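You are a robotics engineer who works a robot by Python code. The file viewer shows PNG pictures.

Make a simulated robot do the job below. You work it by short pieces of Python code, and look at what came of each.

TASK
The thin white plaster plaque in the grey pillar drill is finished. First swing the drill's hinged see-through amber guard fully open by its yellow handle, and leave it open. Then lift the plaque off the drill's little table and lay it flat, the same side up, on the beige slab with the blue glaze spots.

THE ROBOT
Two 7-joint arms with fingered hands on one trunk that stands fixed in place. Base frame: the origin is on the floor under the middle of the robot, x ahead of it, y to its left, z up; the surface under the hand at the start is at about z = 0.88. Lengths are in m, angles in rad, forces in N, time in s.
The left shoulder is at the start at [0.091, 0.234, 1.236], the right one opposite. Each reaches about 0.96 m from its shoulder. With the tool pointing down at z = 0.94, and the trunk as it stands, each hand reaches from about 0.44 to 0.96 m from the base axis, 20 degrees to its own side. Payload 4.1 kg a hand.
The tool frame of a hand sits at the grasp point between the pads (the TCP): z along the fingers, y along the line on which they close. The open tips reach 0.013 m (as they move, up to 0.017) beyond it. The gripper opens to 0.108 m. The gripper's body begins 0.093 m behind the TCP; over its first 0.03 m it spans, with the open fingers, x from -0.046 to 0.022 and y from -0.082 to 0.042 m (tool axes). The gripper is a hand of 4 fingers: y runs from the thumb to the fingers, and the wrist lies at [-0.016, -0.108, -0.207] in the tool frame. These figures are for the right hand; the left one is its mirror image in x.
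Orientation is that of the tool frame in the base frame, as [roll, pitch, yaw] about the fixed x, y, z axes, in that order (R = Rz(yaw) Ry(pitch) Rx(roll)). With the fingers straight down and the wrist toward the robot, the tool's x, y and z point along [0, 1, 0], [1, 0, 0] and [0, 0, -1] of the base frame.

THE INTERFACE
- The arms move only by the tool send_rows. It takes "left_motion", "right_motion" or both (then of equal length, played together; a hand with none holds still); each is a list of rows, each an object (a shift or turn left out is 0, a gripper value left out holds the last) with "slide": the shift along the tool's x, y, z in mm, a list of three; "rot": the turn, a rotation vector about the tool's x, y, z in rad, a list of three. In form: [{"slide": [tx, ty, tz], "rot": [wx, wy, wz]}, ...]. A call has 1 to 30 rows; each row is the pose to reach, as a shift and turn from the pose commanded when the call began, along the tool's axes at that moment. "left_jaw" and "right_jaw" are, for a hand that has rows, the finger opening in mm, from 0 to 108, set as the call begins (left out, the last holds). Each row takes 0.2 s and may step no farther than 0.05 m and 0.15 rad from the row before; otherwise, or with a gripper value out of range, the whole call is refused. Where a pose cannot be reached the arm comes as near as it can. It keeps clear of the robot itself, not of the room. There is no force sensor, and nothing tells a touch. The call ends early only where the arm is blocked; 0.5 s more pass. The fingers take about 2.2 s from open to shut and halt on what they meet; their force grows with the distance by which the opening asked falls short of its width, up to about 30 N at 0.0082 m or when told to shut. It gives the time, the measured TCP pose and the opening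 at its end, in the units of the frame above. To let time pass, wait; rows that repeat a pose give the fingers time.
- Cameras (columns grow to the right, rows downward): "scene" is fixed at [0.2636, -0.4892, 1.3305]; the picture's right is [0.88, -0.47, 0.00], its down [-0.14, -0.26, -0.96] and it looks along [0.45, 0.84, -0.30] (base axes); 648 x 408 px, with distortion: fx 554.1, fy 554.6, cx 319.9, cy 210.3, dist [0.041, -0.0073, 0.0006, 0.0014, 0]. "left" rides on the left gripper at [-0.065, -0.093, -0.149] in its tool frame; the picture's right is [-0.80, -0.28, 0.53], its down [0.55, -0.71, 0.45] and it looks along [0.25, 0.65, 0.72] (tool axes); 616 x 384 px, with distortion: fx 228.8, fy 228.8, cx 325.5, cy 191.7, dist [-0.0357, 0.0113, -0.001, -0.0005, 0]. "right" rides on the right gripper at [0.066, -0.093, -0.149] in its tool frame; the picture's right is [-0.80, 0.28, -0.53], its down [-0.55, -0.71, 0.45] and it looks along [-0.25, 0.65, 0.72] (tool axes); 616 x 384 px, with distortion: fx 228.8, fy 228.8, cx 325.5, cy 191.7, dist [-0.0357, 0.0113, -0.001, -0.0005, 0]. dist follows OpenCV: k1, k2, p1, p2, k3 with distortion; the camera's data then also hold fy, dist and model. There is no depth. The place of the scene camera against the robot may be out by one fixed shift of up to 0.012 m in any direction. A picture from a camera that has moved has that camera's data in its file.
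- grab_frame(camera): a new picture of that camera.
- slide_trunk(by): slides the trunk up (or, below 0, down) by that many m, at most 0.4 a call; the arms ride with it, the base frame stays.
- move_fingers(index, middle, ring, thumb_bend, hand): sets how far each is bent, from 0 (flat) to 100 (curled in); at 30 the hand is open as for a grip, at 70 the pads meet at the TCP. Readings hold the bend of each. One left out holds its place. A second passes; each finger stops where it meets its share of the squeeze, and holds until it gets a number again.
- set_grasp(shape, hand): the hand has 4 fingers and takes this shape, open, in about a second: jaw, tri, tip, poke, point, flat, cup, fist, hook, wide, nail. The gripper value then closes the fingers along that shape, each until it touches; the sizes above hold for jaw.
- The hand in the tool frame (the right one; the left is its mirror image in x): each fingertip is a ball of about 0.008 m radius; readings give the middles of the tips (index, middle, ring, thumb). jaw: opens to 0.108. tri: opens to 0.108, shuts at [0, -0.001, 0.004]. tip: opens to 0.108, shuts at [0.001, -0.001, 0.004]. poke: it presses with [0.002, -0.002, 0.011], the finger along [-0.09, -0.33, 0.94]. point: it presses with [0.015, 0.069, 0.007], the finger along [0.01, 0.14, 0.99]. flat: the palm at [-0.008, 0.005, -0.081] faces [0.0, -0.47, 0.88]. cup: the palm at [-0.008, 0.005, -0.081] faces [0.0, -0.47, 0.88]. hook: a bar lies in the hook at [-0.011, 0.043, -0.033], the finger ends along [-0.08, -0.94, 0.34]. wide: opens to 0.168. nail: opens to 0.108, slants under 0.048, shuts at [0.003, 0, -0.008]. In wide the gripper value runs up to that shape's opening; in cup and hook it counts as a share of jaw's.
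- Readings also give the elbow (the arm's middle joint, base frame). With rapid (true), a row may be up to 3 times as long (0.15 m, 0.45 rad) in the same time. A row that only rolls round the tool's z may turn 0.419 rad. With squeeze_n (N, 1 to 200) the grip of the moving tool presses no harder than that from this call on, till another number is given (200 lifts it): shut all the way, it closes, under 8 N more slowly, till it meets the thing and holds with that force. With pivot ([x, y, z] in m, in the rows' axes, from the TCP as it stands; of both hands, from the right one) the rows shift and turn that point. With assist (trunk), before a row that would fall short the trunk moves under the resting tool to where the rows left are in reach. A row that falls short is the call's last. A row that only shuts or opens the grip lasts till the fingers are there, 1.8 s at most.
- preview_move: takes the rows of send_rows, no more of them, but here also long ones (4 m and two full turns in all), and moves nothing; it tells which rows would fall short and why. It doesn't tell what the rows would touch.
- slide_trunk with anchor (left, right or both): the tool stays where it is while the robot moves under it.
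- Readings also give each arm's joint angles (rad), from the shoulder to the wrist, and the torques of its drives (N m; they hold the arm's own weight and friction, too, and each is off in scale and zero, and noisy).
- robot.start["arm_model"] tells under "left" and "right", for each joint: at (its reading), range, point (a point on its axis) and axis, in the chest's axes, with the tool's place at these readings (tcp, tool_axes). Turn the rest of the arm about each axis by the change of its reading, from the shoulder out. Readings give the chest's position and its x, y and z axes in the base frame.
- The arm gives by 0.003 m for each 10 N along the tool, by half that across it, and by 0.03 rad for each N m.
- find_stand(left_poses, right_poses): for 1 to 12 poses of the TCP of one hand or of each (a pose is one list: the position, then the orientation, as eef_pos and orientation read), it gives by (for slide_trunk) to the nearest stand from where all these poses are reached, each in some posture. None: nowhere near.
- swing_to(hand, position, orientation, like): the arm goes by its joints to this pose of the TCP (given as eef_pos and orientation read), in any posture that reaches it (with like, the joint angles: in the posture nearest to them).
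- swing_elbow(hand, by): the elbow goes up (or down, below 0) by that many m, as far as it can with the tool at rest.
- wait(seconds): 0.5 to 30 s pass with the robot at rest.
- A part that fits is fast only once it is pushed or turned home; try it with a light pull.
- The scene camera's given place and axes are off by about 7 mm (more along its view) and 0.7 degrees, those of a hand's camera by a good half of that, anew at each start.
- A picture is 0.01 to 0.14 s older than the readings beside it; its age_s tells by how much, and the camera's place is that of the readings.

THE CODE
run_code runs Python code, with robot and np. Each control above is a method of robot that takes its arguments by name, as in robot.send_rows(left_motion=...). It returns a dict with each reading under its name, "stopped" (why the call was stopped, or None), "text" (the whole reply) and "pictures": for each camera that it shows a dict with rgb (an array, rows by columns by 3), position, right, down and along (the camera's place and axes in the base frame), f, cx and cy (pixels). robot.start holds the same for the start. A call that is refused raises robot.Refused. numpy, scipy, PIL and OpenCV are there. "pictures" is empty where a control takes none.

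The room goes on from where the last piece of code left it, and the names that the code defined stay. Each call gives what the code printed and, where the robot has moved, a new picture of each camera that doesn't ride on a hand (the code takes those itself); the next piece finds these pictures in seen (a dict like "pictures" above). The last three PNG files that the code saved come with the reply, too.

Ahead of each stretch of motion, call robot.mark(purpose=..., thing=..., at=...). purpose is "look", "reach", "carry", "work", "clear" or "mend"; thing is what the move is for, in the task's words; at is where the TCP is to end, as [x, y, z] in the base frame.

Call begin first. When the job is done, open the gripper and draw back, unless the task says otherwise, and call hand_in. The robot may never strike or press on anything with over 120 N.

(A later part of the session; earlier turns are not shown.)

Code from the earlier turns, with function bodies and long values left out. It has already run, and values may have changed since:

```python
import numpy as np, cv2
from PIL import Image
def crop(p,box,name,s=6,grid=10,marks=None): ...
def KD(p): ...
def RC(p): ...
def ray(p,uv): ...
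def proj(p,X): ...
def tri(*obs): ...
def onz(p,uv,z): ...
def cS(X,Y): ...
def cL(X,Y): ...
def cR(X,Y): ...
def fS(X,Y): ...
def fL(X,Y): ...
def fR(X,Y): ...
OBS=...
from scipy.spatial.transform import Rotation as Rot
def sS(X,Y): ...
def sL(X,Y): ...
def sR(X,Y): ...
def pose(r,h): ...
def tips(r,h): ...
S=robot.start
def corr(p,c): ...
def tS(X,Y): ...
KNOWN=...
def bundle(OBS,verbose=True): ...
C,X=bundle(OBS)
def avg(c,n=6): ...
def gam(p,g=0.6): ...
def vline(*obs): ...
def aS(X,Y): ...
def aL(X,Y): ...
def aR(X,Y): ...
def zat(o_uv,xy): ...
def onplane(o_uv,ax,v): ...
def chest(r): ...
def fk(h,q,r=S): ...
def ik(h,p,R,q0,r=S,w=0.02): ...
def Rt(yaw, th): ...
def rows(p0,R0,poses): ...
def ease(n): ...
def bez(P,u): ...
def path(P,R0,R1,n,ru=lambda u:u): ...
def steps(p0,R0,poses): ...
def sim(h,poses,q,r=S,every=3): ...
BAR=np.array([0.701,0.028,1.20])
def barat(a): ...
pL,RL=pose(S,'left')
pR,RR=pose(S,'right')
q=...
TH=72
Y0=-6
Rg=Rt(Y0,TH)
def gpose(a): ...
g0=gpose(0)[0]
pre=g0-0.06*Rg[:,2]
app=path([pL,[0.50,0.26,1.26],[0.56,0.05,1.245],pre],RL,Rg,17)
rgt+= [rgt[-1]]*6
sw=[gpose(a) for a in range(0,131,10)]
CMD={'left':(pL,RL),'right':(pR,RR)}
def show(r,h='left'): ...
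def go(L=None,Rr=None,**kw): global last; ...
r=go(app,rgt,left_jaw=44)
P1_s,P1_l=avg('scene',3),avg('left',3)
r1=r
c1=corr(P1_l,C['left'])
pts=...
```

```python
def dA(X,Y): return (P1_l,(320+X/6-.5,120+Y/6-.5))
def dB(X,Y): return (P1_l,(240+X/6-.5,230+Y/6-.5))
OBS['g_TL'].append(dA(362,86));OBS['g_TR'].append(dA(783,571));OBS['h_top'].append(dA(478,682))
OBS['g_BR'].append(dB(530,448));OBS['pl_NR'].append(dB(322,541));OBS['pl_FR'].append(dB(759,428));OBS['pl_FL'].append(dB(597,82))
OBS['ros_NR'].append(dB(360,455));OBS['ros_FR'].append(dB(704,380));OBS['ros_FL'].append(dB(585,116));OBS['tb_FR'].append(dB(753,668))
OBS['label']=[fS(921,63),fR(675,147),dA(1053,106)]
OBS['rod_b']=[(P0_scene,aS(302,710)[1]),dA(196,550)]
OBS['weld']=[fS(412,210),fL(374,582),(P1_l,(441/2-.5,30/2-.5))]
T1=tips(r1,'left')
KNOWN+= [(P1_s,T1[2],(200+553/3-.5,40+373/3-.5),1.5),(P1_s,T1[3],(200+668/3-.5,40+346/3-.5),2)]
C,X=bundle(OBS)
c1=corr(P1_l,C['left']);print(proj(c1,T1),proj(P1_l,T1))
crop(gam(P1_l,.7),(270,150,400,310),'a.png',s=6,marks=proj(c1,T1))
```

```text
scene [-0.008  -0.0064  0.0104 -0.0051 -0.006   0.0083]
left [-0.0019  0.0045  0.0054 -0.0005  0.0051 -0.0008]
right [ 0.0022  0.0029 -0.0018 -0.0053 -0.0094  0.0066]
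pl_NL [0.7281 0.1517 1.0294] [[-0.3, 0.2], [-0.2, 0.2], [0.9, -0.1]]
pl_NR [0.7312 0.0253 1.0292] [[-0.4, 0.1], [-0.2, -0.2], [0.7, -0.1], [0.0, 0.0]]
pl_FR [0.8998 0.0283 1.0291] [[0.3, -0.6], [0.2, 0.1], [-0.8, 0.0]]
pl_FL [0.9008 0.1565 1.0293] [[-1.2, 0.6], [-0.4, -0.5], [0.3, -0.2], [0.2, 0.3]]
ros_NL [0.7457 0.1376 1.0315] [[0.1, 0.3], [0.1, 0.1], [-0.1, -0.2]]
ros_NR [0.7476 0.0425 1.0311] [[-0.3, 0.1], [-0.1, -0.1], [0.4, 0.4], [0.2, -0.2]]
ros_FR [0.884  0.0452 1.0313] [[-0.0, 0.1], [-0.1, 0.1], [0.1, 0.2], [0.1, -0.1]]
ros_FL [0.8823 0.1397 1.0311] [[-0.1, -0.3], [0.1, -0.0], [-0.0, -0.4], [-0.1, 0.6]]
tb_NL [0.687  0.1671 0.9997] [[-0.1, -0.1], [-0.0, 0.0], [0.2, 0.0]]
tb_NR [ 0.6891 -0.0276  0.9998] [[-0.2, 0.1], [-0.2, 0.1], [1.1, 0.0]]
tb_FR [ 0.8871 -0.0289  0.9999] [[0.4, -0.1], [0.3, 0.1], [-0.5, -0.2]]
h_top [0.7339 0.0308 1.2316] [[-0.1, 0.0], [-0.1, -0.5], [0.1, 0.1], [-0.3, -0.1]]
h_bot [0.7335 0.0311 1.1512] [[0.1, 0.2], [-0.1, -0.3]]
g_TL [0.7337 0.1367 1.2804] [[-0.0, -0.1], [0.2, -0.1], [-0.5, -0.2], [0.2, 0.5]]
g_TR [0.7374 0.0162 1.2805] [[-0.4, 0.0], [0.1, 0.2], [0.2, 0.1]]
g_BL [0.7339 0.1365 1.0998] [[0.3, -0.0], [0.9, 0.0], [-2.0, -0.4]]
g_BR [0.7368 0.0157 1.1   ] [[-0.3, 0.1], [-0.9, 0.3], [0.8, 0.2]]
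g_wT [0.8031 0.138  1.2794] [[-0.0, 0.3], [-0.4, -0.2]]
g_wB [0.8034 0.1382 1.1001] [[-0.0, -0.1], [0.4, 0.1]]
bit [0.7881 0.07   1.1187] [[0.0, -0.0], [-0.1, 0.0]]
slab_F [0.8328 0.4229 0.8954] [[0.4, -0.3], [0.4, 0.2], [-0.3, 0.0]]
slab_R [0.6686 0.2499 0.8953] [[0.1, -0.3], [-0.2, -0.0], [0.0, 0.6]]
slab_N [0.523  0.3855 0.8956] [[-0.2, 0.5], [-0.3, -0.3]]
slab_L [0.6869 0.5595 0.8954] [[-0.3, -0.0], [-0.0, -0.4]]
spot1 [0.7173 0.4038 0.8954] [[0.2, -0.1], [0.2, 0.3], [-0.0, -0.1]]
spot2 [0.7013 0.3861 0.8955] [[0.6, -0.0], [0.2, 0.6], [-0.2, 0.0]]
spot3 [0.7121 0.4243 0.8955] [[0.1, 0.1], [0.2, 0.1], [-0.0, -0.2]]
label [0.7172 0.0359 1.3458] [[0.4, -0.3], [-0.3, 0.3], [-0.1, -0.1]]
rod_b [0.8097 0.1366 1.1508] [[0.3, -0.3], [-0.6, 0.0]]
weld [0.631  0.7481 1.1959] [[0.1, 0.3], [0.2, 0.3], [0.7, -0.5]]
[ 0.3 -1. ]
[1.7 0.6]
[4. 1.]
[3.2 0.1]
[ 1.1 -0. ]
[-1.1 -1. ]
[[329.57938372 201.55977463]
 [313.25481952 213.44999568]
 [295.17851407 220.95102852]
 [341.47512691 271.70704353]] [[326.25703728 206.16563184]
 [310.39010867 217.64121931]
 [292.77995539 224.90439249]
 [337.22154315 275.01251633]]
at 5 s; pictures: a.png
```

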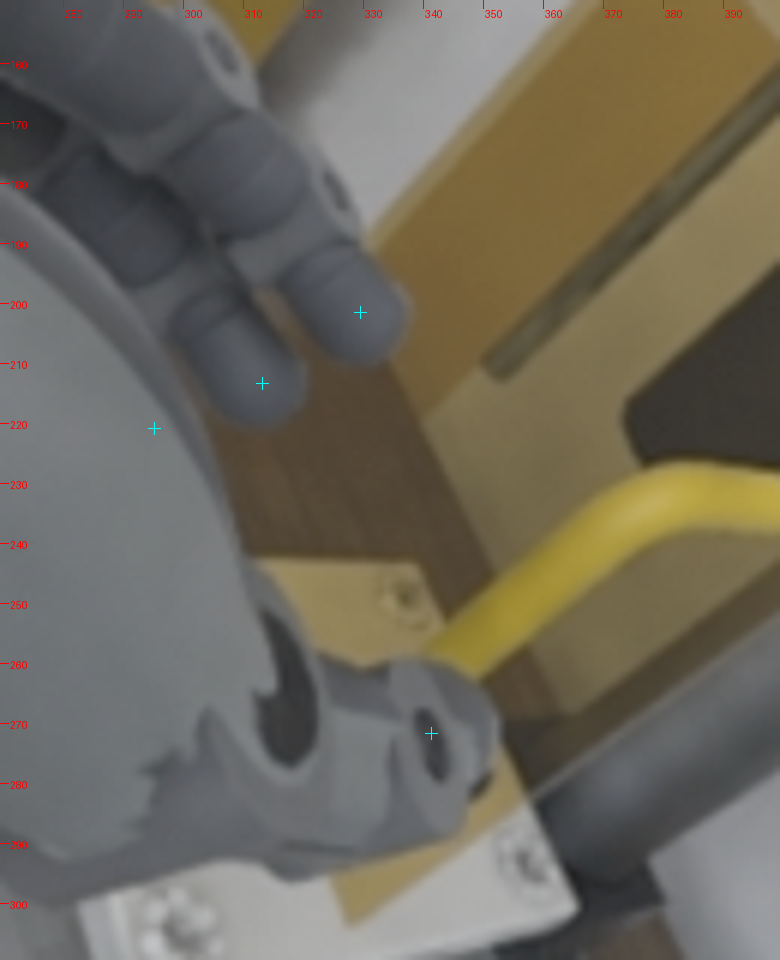

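```python
cs,cl,cr=corr(P0_scene,C['scene']),corr(P0_left,C['left']),corr(P0_right,C['right'])
def eA(X,Y): return (c1,dA(X,Y)[1])
rod=vline(aS(351,110),aS(302,705),aR(462,200),aR(370,400),aL(178,165),eA(198,548),eA(590,163));print('rod',rod)
bar=vline(aS(254,540),aS(237,800),aL(1035,360),aL(1050,570),aR(630,900),aR(500,1090),eA(200,803),eA(270,745));print('bar',bar,zat(aS(260,478),bar[0]),zat(aS(236,862),bar[0]))
H=np.array([*rod[0],0]);BAR=np.array([*bar[0],1.201])
off=np.array([0.002,0.0005,-0.0005])
g0,Rg=gpose(0);print(g0)
p0,R0=CMD['left']
L=path([p0,g0+off],R0,Rg,4)
r=go(L)
P2_l=avg('left',3);c2=corr(P2_l,C['left'])
crop(gam(P2_l,.7),(260,140,460,320),'a.png',s=5,marks=proj(c2,np.vstack([tips(r,'left'),[BAR+[0,0,d] for d in (-.03,-.015,0,.015)]])))
```

```text
rod (array([0.8083, 0.1356]), array([-0.0002, -0.0001,  0.    , -0.0009,  0.0002,  0.0006,  0.0004]))
bar (array([0.6994, 0.0304]), array([-0.0008, -0.0003, -0.0009, -0.0011,  0.0007,  0.0022, -0.0003,
       -0.0003])) [0.699  0.0308 1.2303] [0.6998 0.0301 1.1522]
[0.70536713 0.02977283 1.201     ]
t 6.0 stopped None pos [0.7046 0.0282 1.1992] err mm [-2.8 -2.1 -1.3] rot err [0.004 0.004 0.001] gap 0.045
 q [2.068, 0.487, -1.785, 1.658, -2.217, 1.778, 0.328] tau [15.87, 7.28, 4.14, -4.97, -0.67, 0.55, -0.02] elbow [0.4254, 0.2168, 1.4318]
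 tips [[-0.0085, 0.0306, 0.0042], [0.0099, 0.0297, 0.0042], [0.0271, 0.0305, -0.0002], [0.0021, -0.0302, 0.0027]] bend [54.0, 54.0, 54.0, 53.0] chest [0.0049, -0.0004, 1.2192]
at 6 s; pictures: scene, a.png
```

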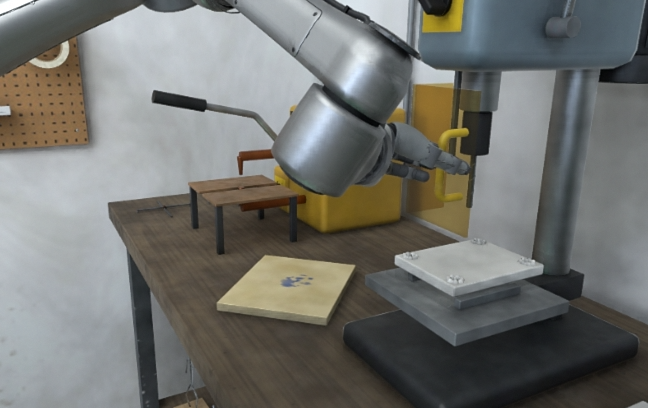

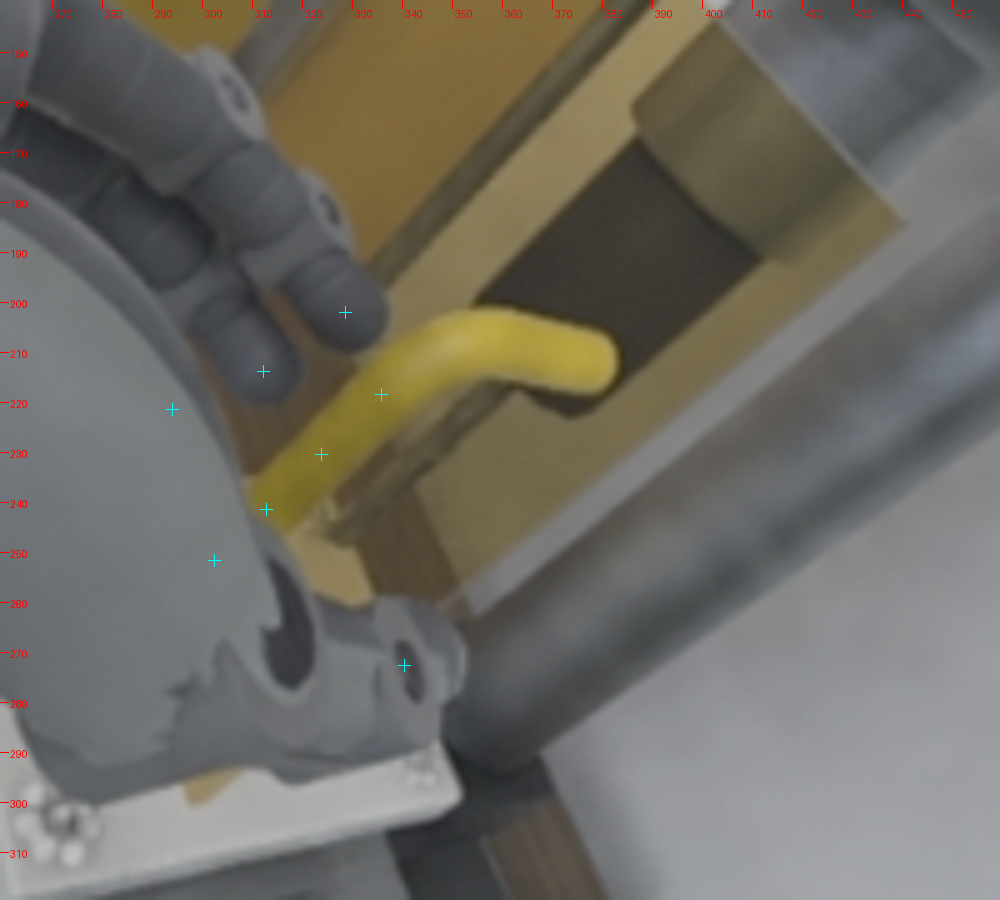

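```python
off=np.array([0.0028,0.0018,0.0005])
r=go([(g0+off,Rg)],left_jaw=0,squeeze_n=10)
P2_l=avg('left',3);c2=corr(P2_l,C['left'])
crop(gam(P2_l,.7),(260,140,460,320),'a.png',s=5,marks=proj(c2,np.vstack([tips(r,'left'),[BAR+[0,0,d] for d in (-.03,-.015,0,.015)]])))
crop(avg('scene',3),(380,70,520,240),'b.png',s=5)
```

```text
t 6.6 stopped None pos [0.7062 0.0306 1.2008] err mm [-2.  -1.  -0.7] rot err [0.004 0.004 0.   ] gap 0.0364
 q [2.068, 0.49, -1.785, 1.656, -2.217, 1.775, 0.323] tau [15.32, 6.77, 4.01, -5.46, -0.74, 0.55, -0.01] elbow [0.4265, 0.2175, 1.4265]
 tips [[-0.0093, 0.0232, 0.0034], [0.0096, 0.0249, 0.0037], [0.0263, 0.0246, 0.0001], [0.0014, -0.0248, 0.0027]] bend [58.0, 57.0, 58.0, 56.0] chest [0.0048, -0.0002, 1.2192]
at 8 s; pictures: scene, a.png, b.png
```

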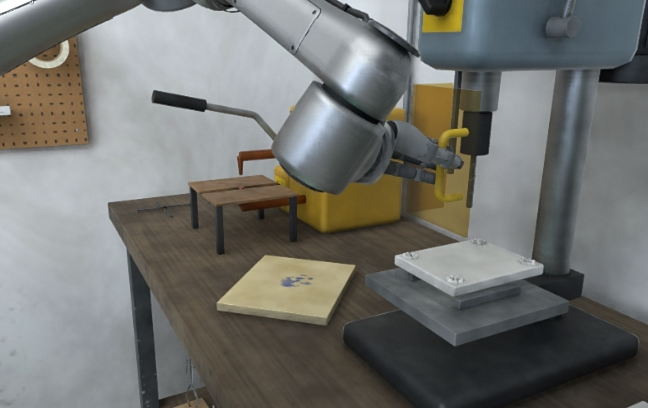

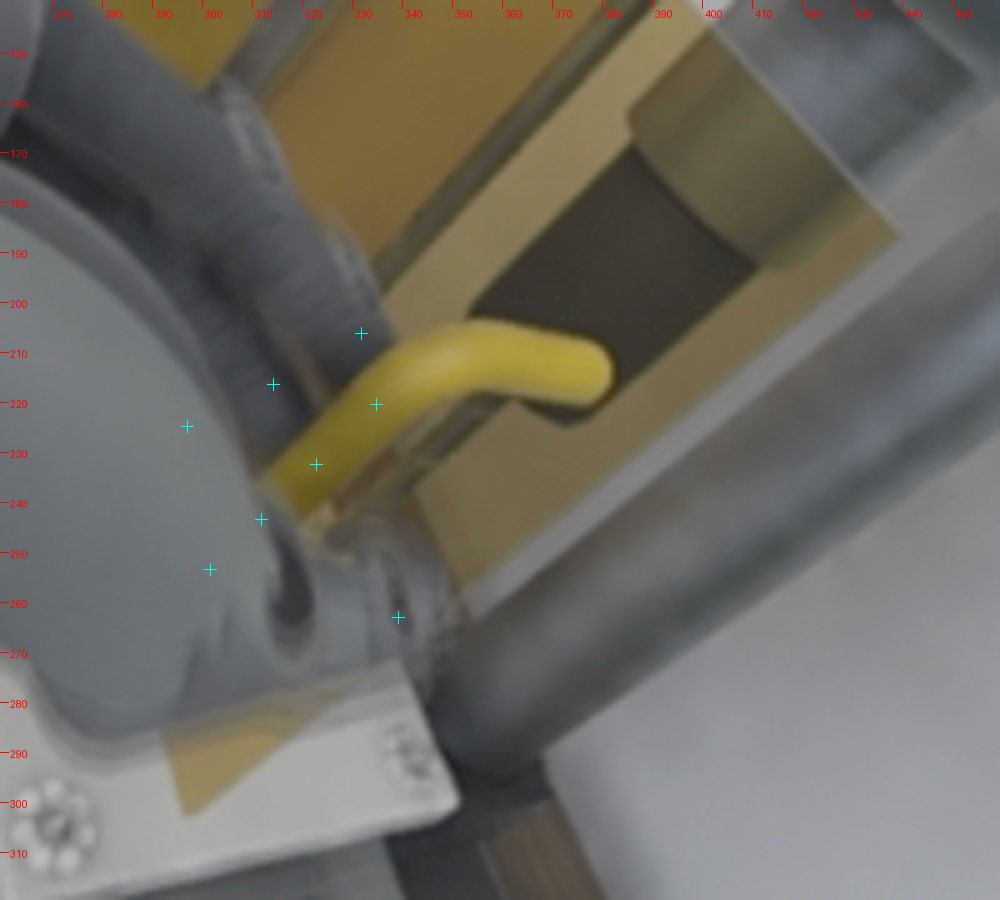

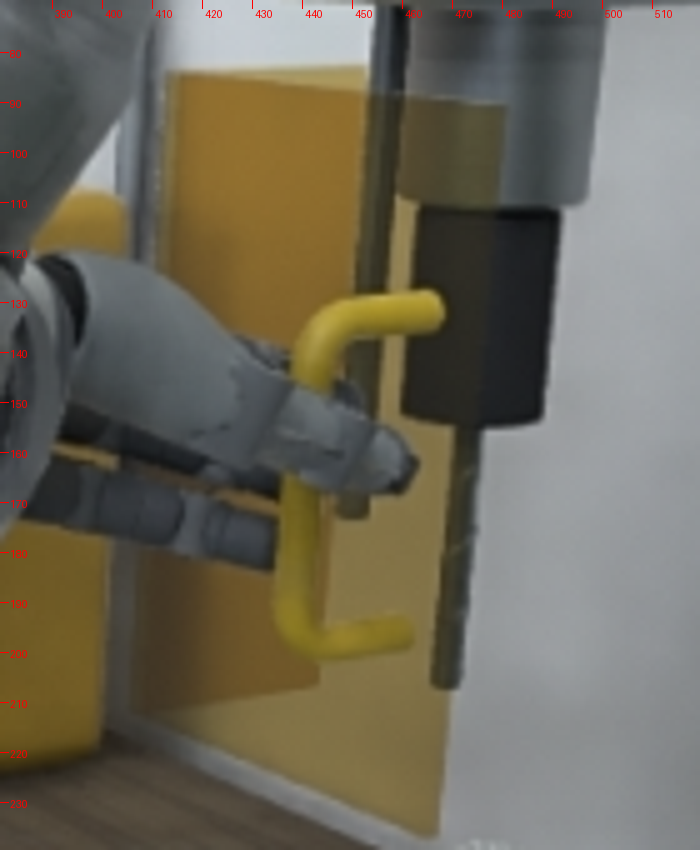

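```python
r=robot.grab_frame(camera='left');print(r['text'])
P2_l=avg('left',2);c2=corr(P2_l,C['left'])
crop(gam(P2_l,.7),(260,140,460,320),'a.png',s=5)
```

```text
taken
at 8 s; pictures: a.png
```

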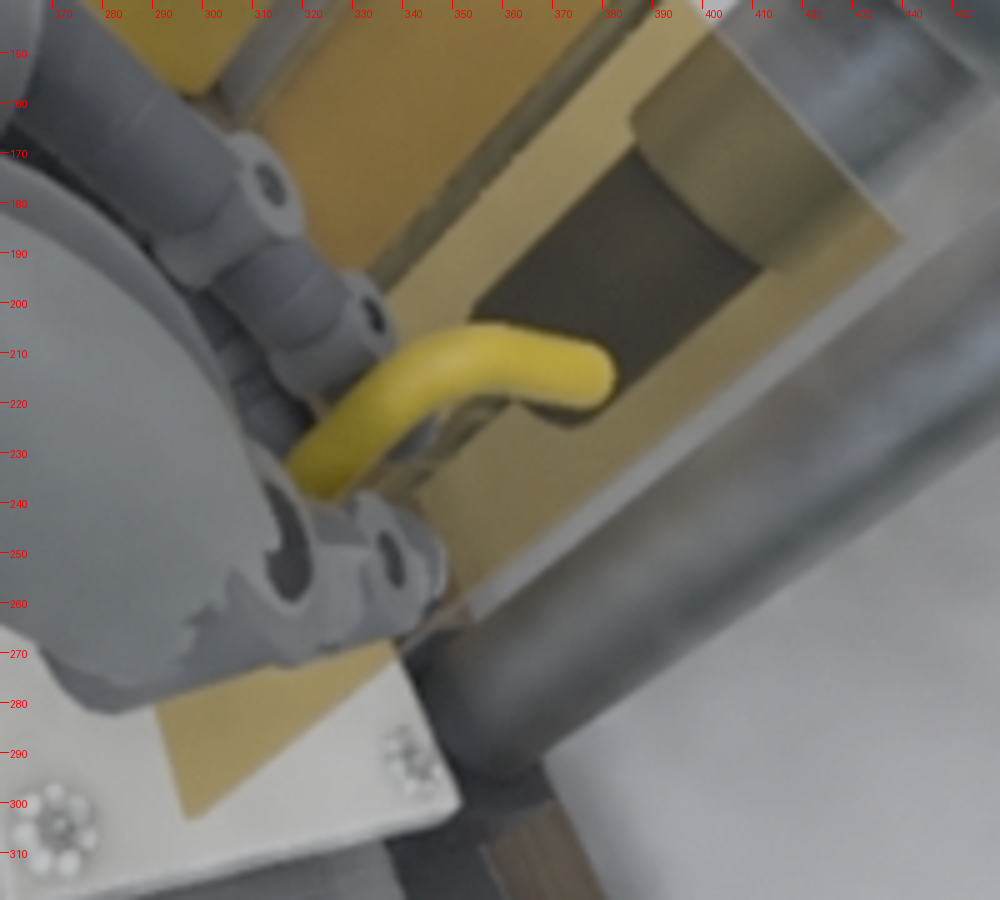

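```python
def gp(a):
    p,R=gpose(a);return p+off,R
robot.mark(purpose='work',thing="drill's amber guard, by its yellow handle",at=gpose(100)[0].round(3).tolist())
r=go([gp(a) for a in (2,6,12,19,26,33,40)])
GP=[X['g_TL'],X['g_TR'],X['g_BL'],X['g_BR'],X['g_wT'],X['g_wB'],X['h_top'],X['h_bot']]
def gpts(a): return H+Rot.from_euler('z',-a,degrees=True).apply(np.array(GP)-H)
def gcheck(a):
    global Ps,Pl
    Ps=avg('scene',3);Pl=avg('left',3)
    crop(gam(Ps,.8),(320,50,520,250),'a.png',s=5,marks=proj(corr(Ps,C['scene']),gpts(a)))
    crop(gam(Pl,.7),(260,80,500,340),'b.png',s=4,marks=proj(corr(Pl,C['left']),gpts(a)))
gcheck(40)
```

```text
t 9.5 stopped None pos [0.6655 0.1226 1.2008] err mm [ 0.5 -0.8 -0.7] rot err [ 0.001 -0.    -0.005] gap 0.0
 q [2.094, 1.014, -1.904, 2.211, -2.595, 1.337, 0.272] tau [14.34, 1.25, 5.26, -2.7, -1.23, 0.27, 0.03] elbow [0.3601, 0.4059, 1.4573]
 tips [[-0.0086, 0.0046, 0.0045], [0.0092, 0.0066, 0.0038], [0.0268, 0.0097, 0.0], [-0.0011, -0.0088, 0.0033]] bend [70.0, 70.0, 69.0, 69.0] chest [0.0068, 0.0015, 1.2184]
at 10 s; pictures: scene, a.png, b.png
```

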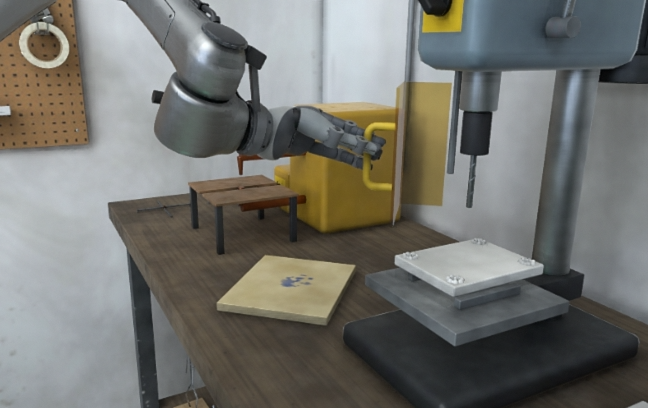

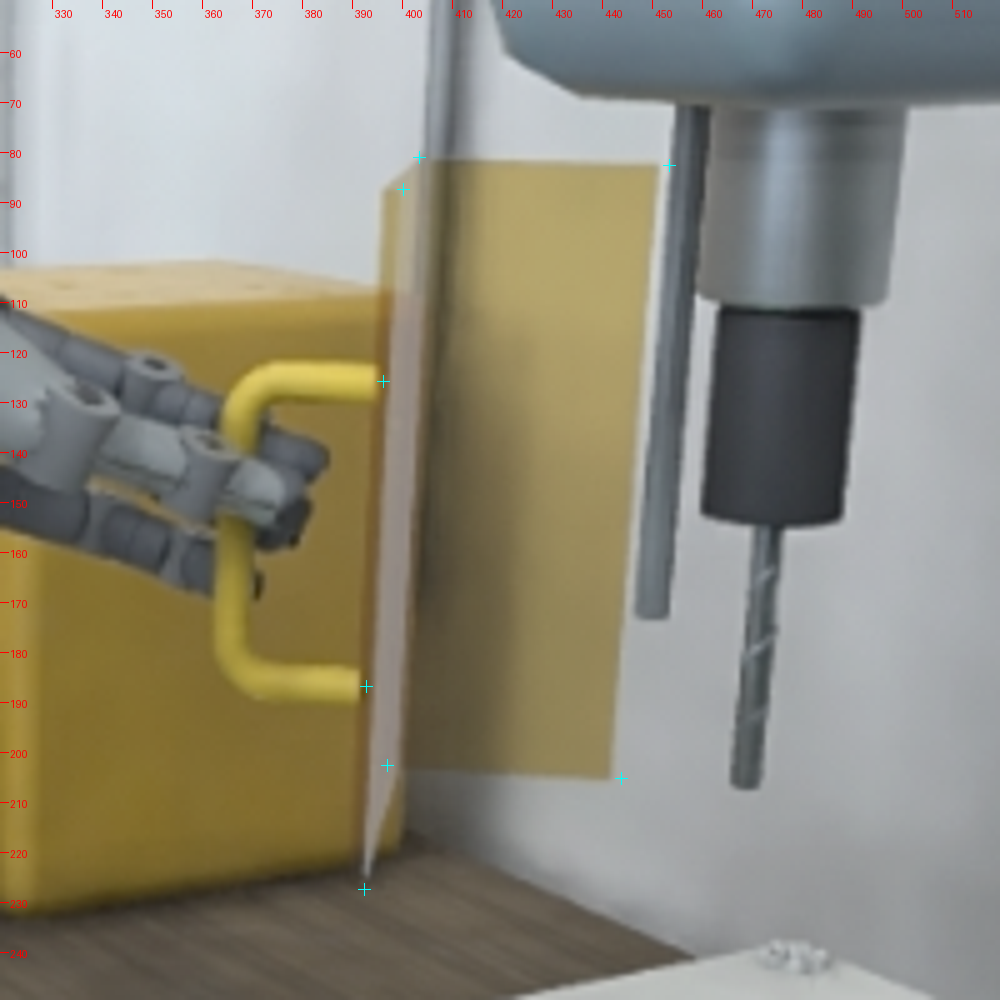

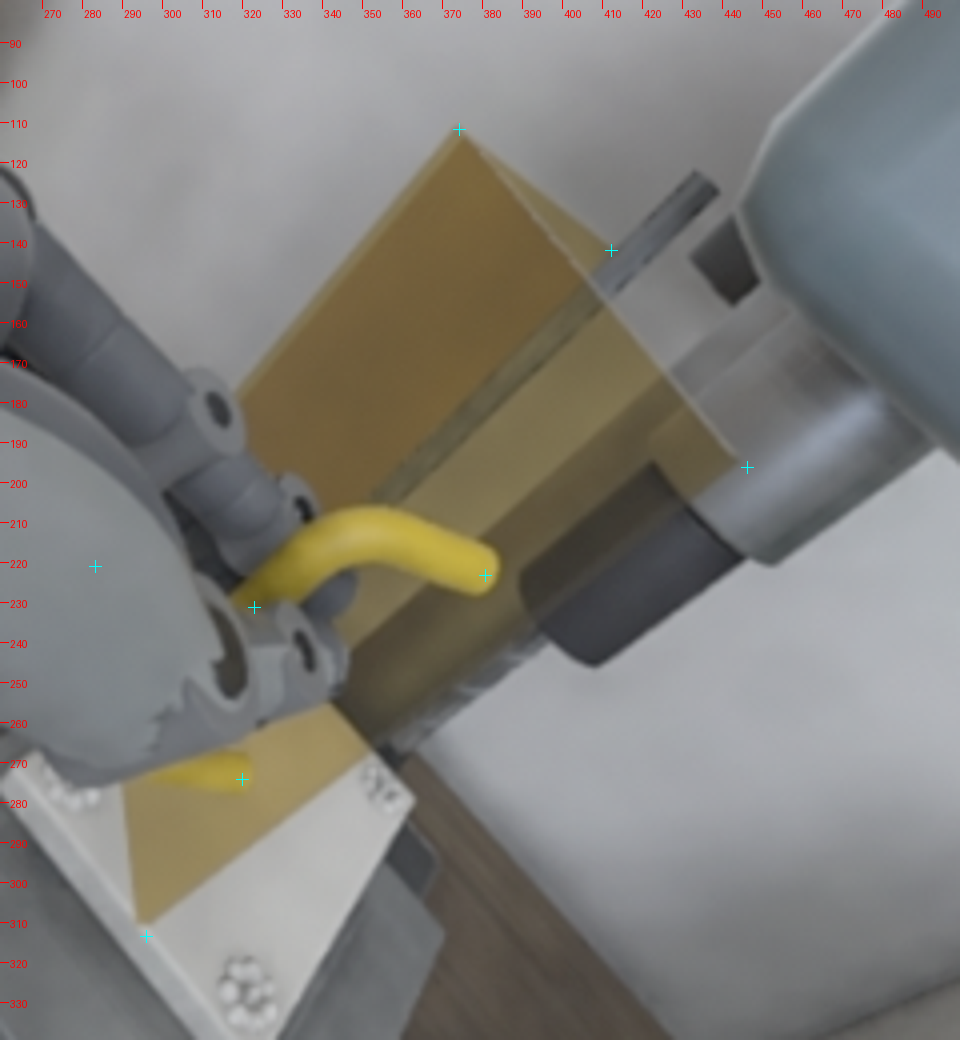

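```python
off=np.array([0.0005,0.0005,0.0005])
r=go([gp(a) for a in (45,52,59,66,73,80,85)])
gcheck(85)
```

```text
t 11.5 stopped None pos [0.6958 0.2259 1.2027] err mm [-1.  -4.   1.2] rot err [ 0.002 -0.001 -0.006] gap 0.0
 q [1.904, 1.475, -1.901, 1.948, -2.882, 0.197, -0.072] tau [11.4, 2.93, 4.9, -4.49, -0.25, 0.08, -0.06] elbow [0.2581, 0.5436, 1.3891]
 tips [[-0.0097, 0.0054, 0.0054], [0.0092, 0.0066, 0.0038], [0.0283, 0.0098, 0.0003], [-0.0011, -0.0088, 0.0033]] bend [69.0, 70.0, 69.0, 69.0] chest [0.0055, 0.0008, 1.217]
at 12 s; pictures: scene, a.png, b.png
```

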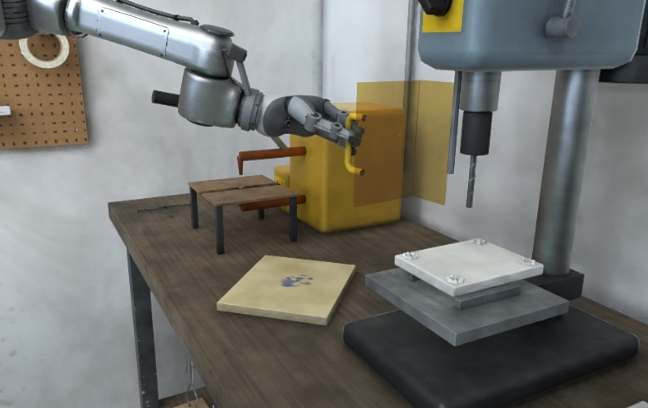

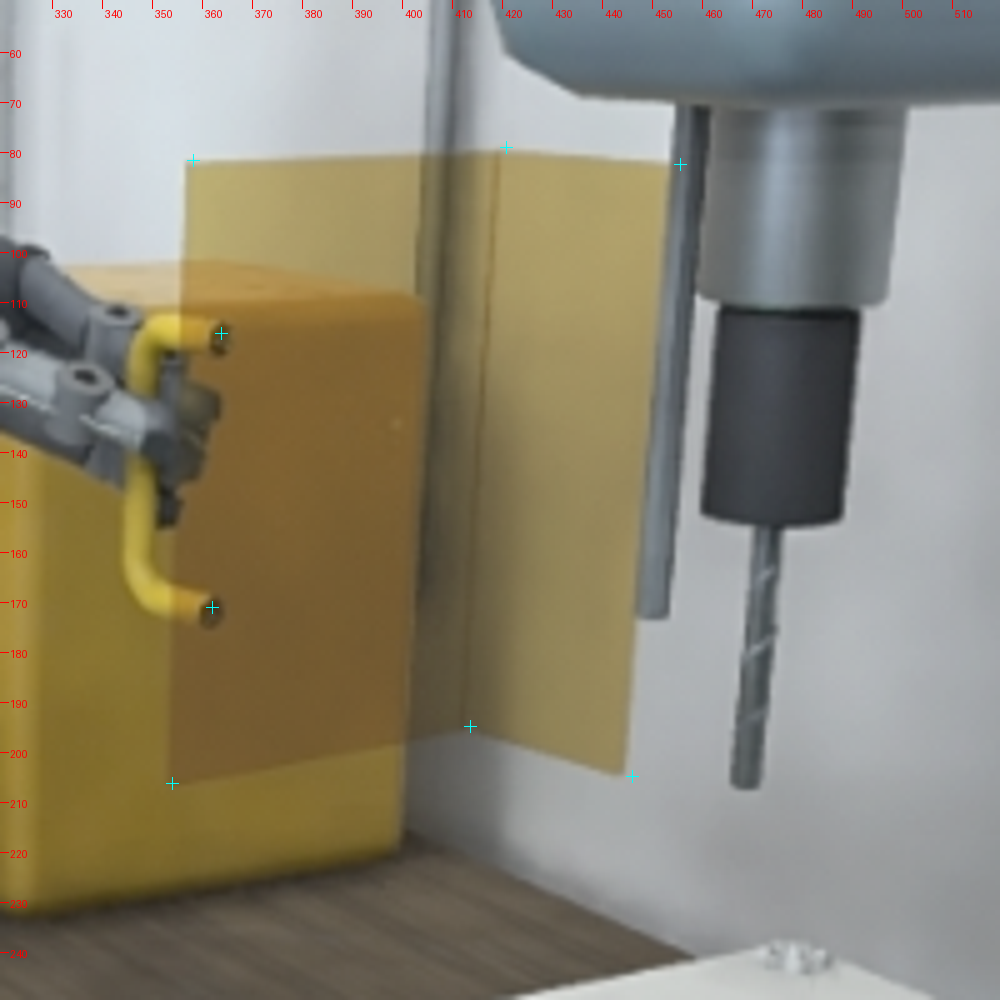

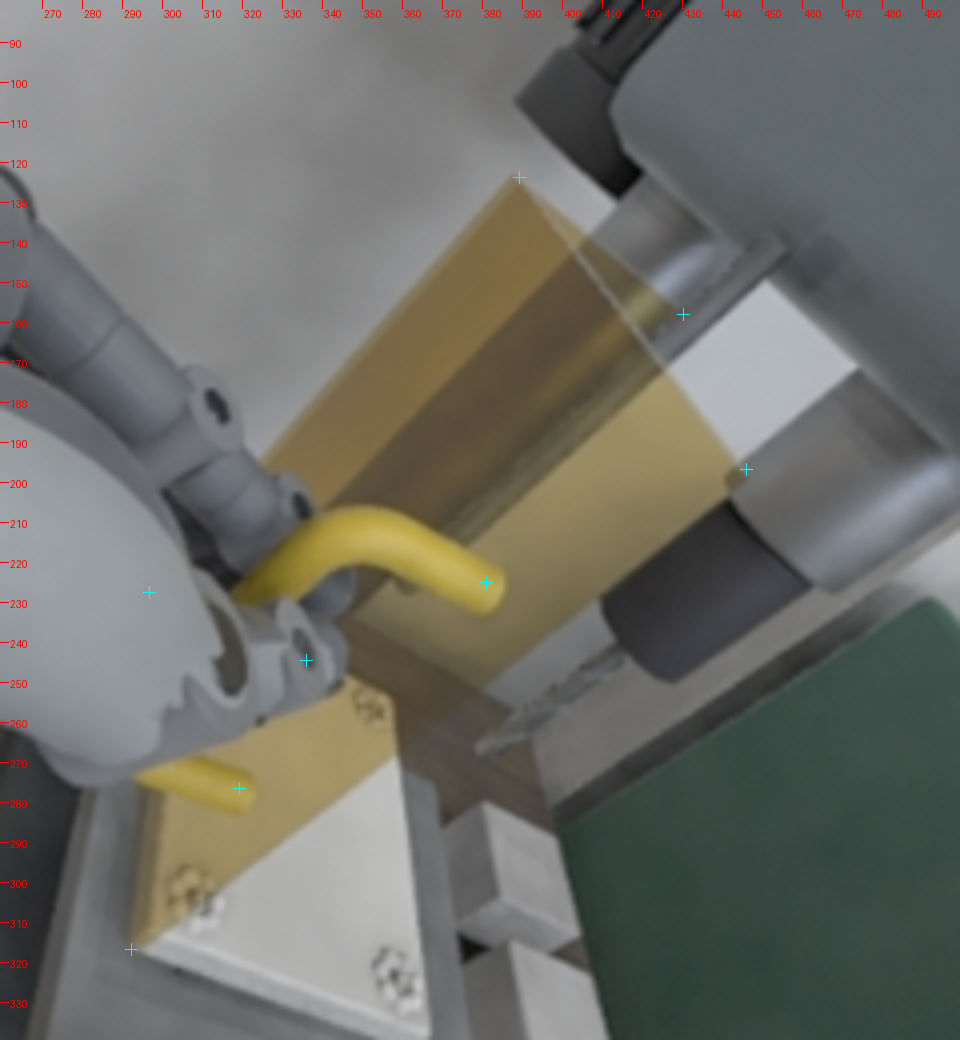

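```python
def edge_x(P,row0=88,row1=97):
    a=P['rgb'][row0:row1].astype(float);y=(a[...,0]-a[...,2]).mean(0)
    base=np.median(y[320:345]);top=np.median(y[425:445]);thr=base+0.5*(top-base)
    for x in range(330,450):
        if y[x]>thr: return x-1+(thr-y[x-1])/(y[x]-y[x-1])
def gang(P):
    e=edge_x(P);c=corr(P,C['scene']);A=np.arange(60,150,.1);u=[]
    for a in A:
        g=gpts(a);t,b=proj(c,g[[1,3]]);u.append(t[0]+(b[0]-t[0])*(92-t[1])/(b[1]-t[1]))
    return round(e,2),round(A[np.argmin(abs(np.array(u)-e))],1)
print(gang(Ps))
off=np.array([0.001,0.002,0.0])
print(robot.preview_move(left_motion=rows(*CMD['left'],[gp(a) for a in range(90,131,5)]))['text'])
r=go([gp(a) for a in (89,93,96)])
gcheck(96);print(gang(Ps))
```

```text
(np.float64(356.46), np.float64(91.3))
every row is in reach
left fingertips at the last pose, as now bent (base frame): [[0.8, 0.273, 1.209], [0.803, 0.279, 1.192], [0.807, 0.288, 1.175], [0.787, 0.28, 1.202]]
t 12.6 stopped None pos [0.7161 0.2458 1.2006] err mm [-1.5 -5.3 -0.4] rot err [ 0.009 -0.003 -0.009] gap 0.0
 q [1.85, 1.447, -1.888, 1.745, -2.882, -0.11, -0.131] tau [10.92, 4.63, 4.44, -6.07, -0.14, 0.25, -0.06] elbow [0.269, 0.5414, 1.3842]
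 tips [[-0.0097, 0.0054, 0.0054], [0.0092, 0.0066, 0.0038], [0.0283, 0.0098, 0.0003], [-0.0011, -0.0088, 0.0033]] bend [69.0, 70.0, 69.0, 69.0] chest [0.0056, 0.0006, 1.217]
(np.float64(355.96), np.float64(91.3))
at 13 s; pictures: scene, a.png, b.png
```

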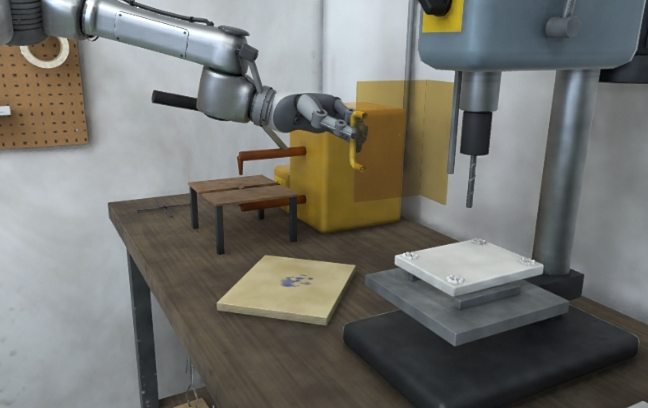

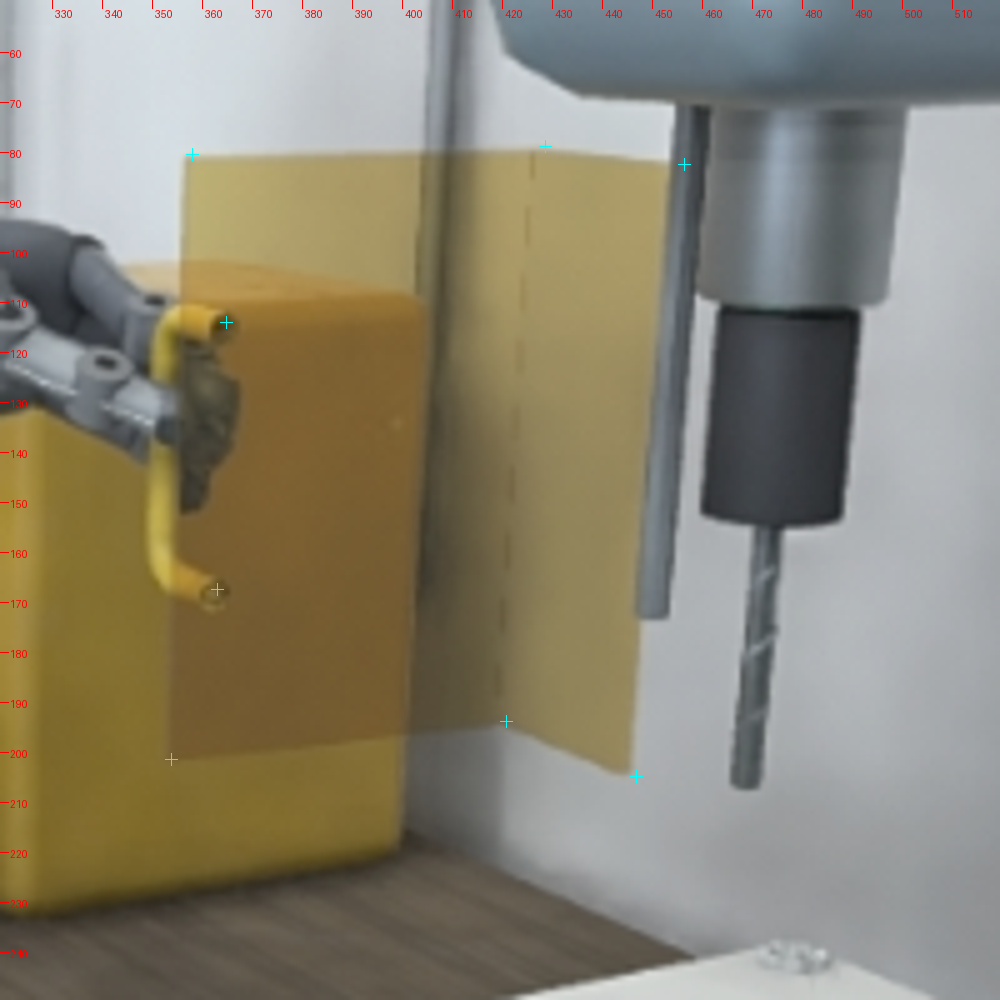

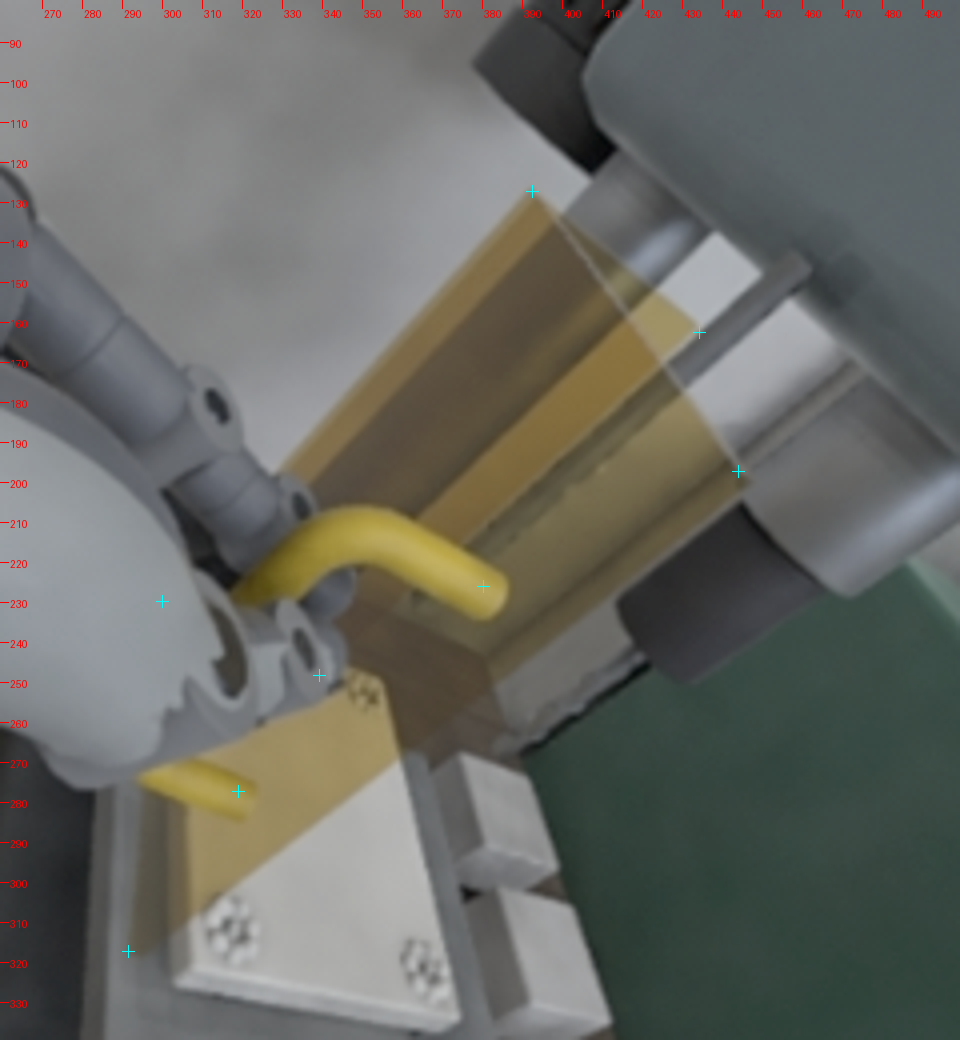

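```python
def hang(r):
    p,R=pose(r,'left');z=R[:,2].copy();z[2]=0;z/=np.linalg.norm(z);b=p-0.006*z-H;b0=BAR-H
    return (np.degrees(np.arctan2(b0[1],b0[0])-np.arctan2(b[1],b[0])))%360,np.hypot(*b[:2])
print(hang(last),np.hypot(*(BAR-H)[:2]))
off=np.array([0.001,0.001,0.0])
a=96;prev=hang(last)[0];q0=np.array(last['left_fingertips'])
while a<112:
    a+=4;r=go([gp(a)]);now=hang(r);print('cmd',a,'meas',now)
    if now[0]-prev<2.5 or np.abs(np.array(r['left_fingertips'])-q0).max()>0.002: break
    prev=now[0]
gcheck(now[0])
```

```text
(np.float64(95.0825761427032), np.float64(0.14912350023748172)) 0.15141416710466693
t 13.3 stopped None pos [0.724  0.2528 1.2011] err mm [-1.9 -3.4  0.1] rot err [ 0.004 -0.    -0.007] gap 0.0
 q [1.859, 1.417, -1.925, 1.648, -2.808, -0.232, -0.202] tau [12.09, 4.03, 4.39, -5.9, -0.1, 0.01, -0.04] elbow [0.2807, 0.5314, 1.3825]
 tips [[-0.0099, 0.0034, 0.0053], [0.0103, 0.0074, 0.0049], [0.0263, 0.01, -0.0002], [-0.0011, -0.0088, 0.0033]] bend [70.0, 70.0, 69.0, 69.0] chest [0.007, 0.0008, 1.217]
cmd 100 meas (np.float64(99.21979108327872), np.float64(0.14986577696010084))
at 13 s; pictures: scene, a.png, b.png
```

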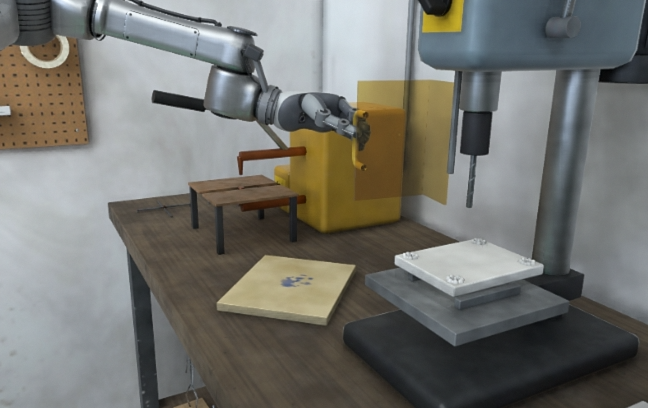

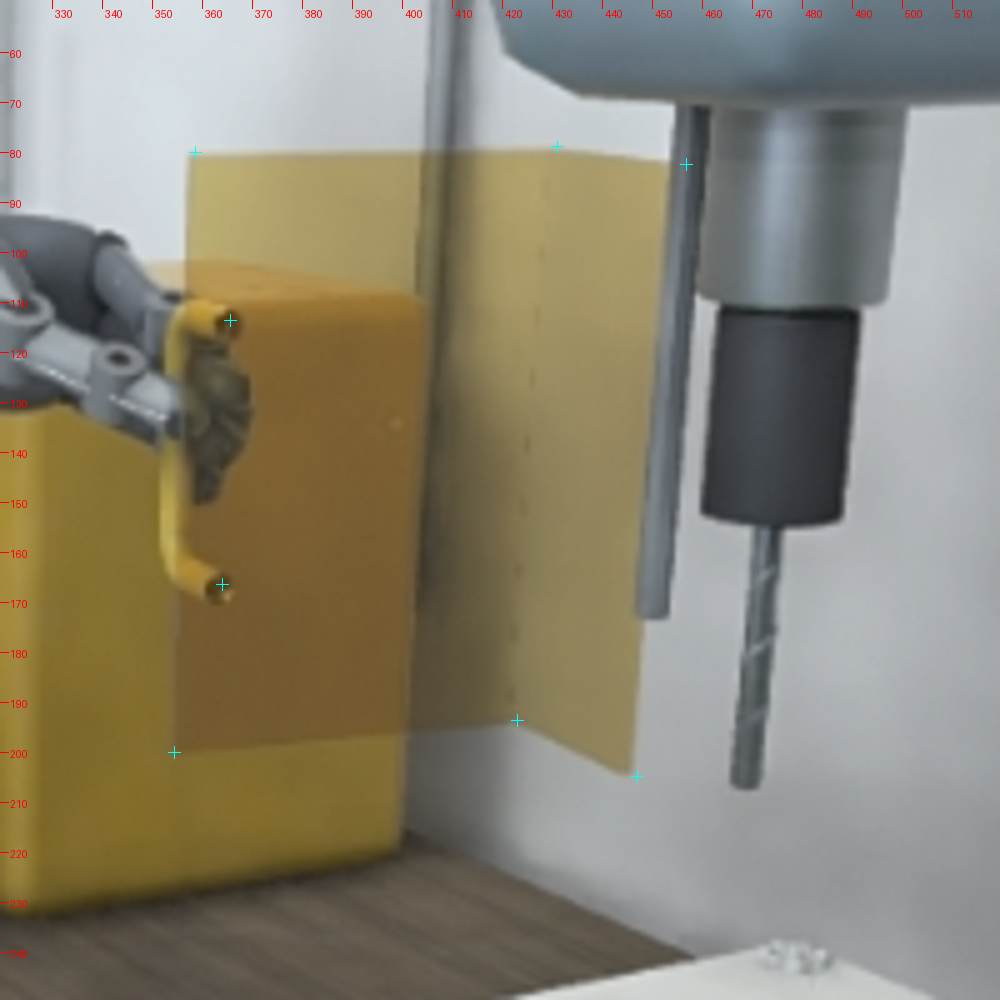

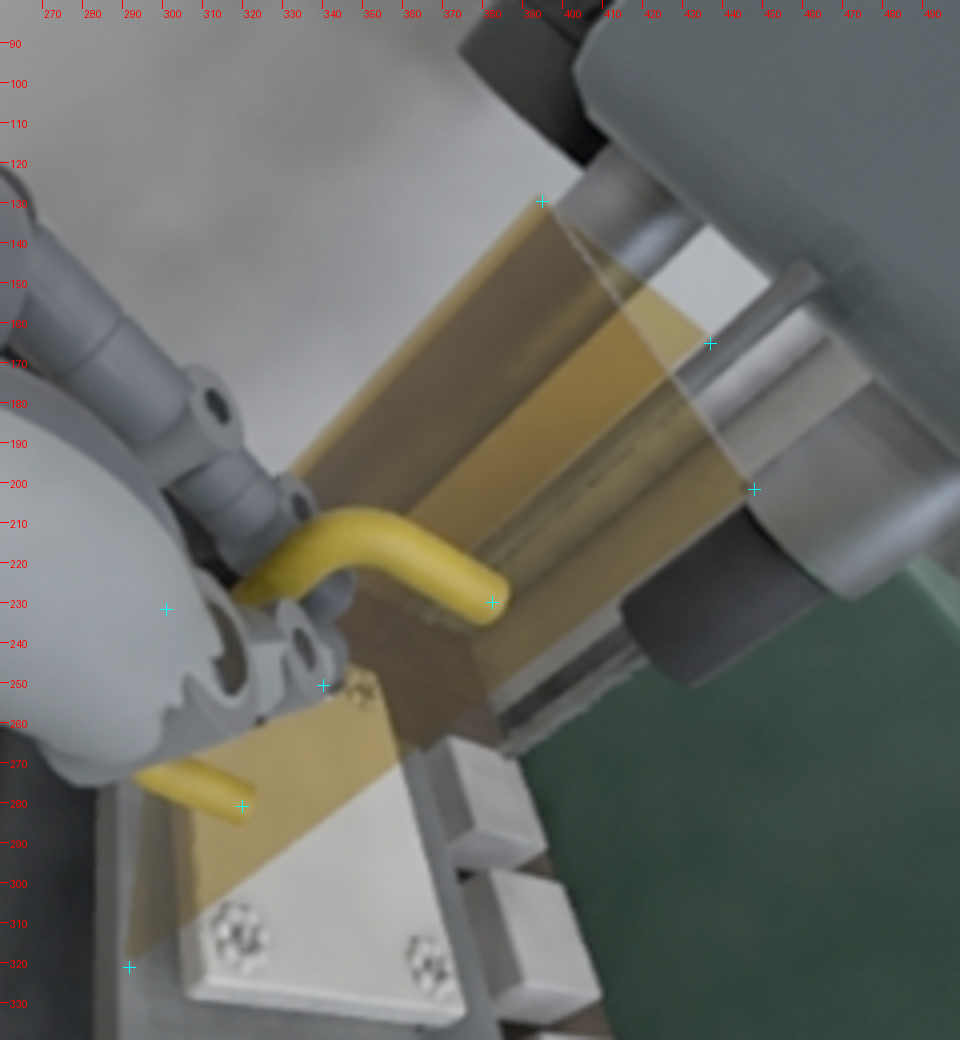

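```python
prev=hang(last)[0];q0=np.array(last['left_fingertips'])
while a<120:
    a+=4;r=go([gp(a)]);now=hang(r);print('cmd',a,'meas',now)
    if now[0]-prev<3.0 or np.abs(np.array(r['left_fingertips'])-q0)[3].max()>0.003: break
    prev=now[0]
gcheck(now[0])
```

```text
t 14.0 stopped None pos [0.7293 0.2562 1.2023] err mm [-5.2 -5.6  1.3] rot err [ 0.007 -0.002 -0.008] gap 0.0
 q [1.857, 1.384, -1.951, 1.56, -2.787, -0.344, -0.229] tau [12.99, 3.97, 4.53, -10.19, -0.07, 1.93, 0.05] elbow [0.2901, 0.5263, 1.3834]
 tips [[-0.0073, 0.0025, 0.0052], [0.0104, 0.0063, 0.0052], [0.0272, 0.0078, -0.001], [0.0007, -0.0119, 0.004]] bend [70.0, 70.0, 70.0, 70.0] chest [0.0037, -0.0001, 1.2168]
cmd 104 meas (np.float64(101.73559381324276), np.float64(0.14965159946171722))
at 14 s; pictures: scene, a.png, b.png
```

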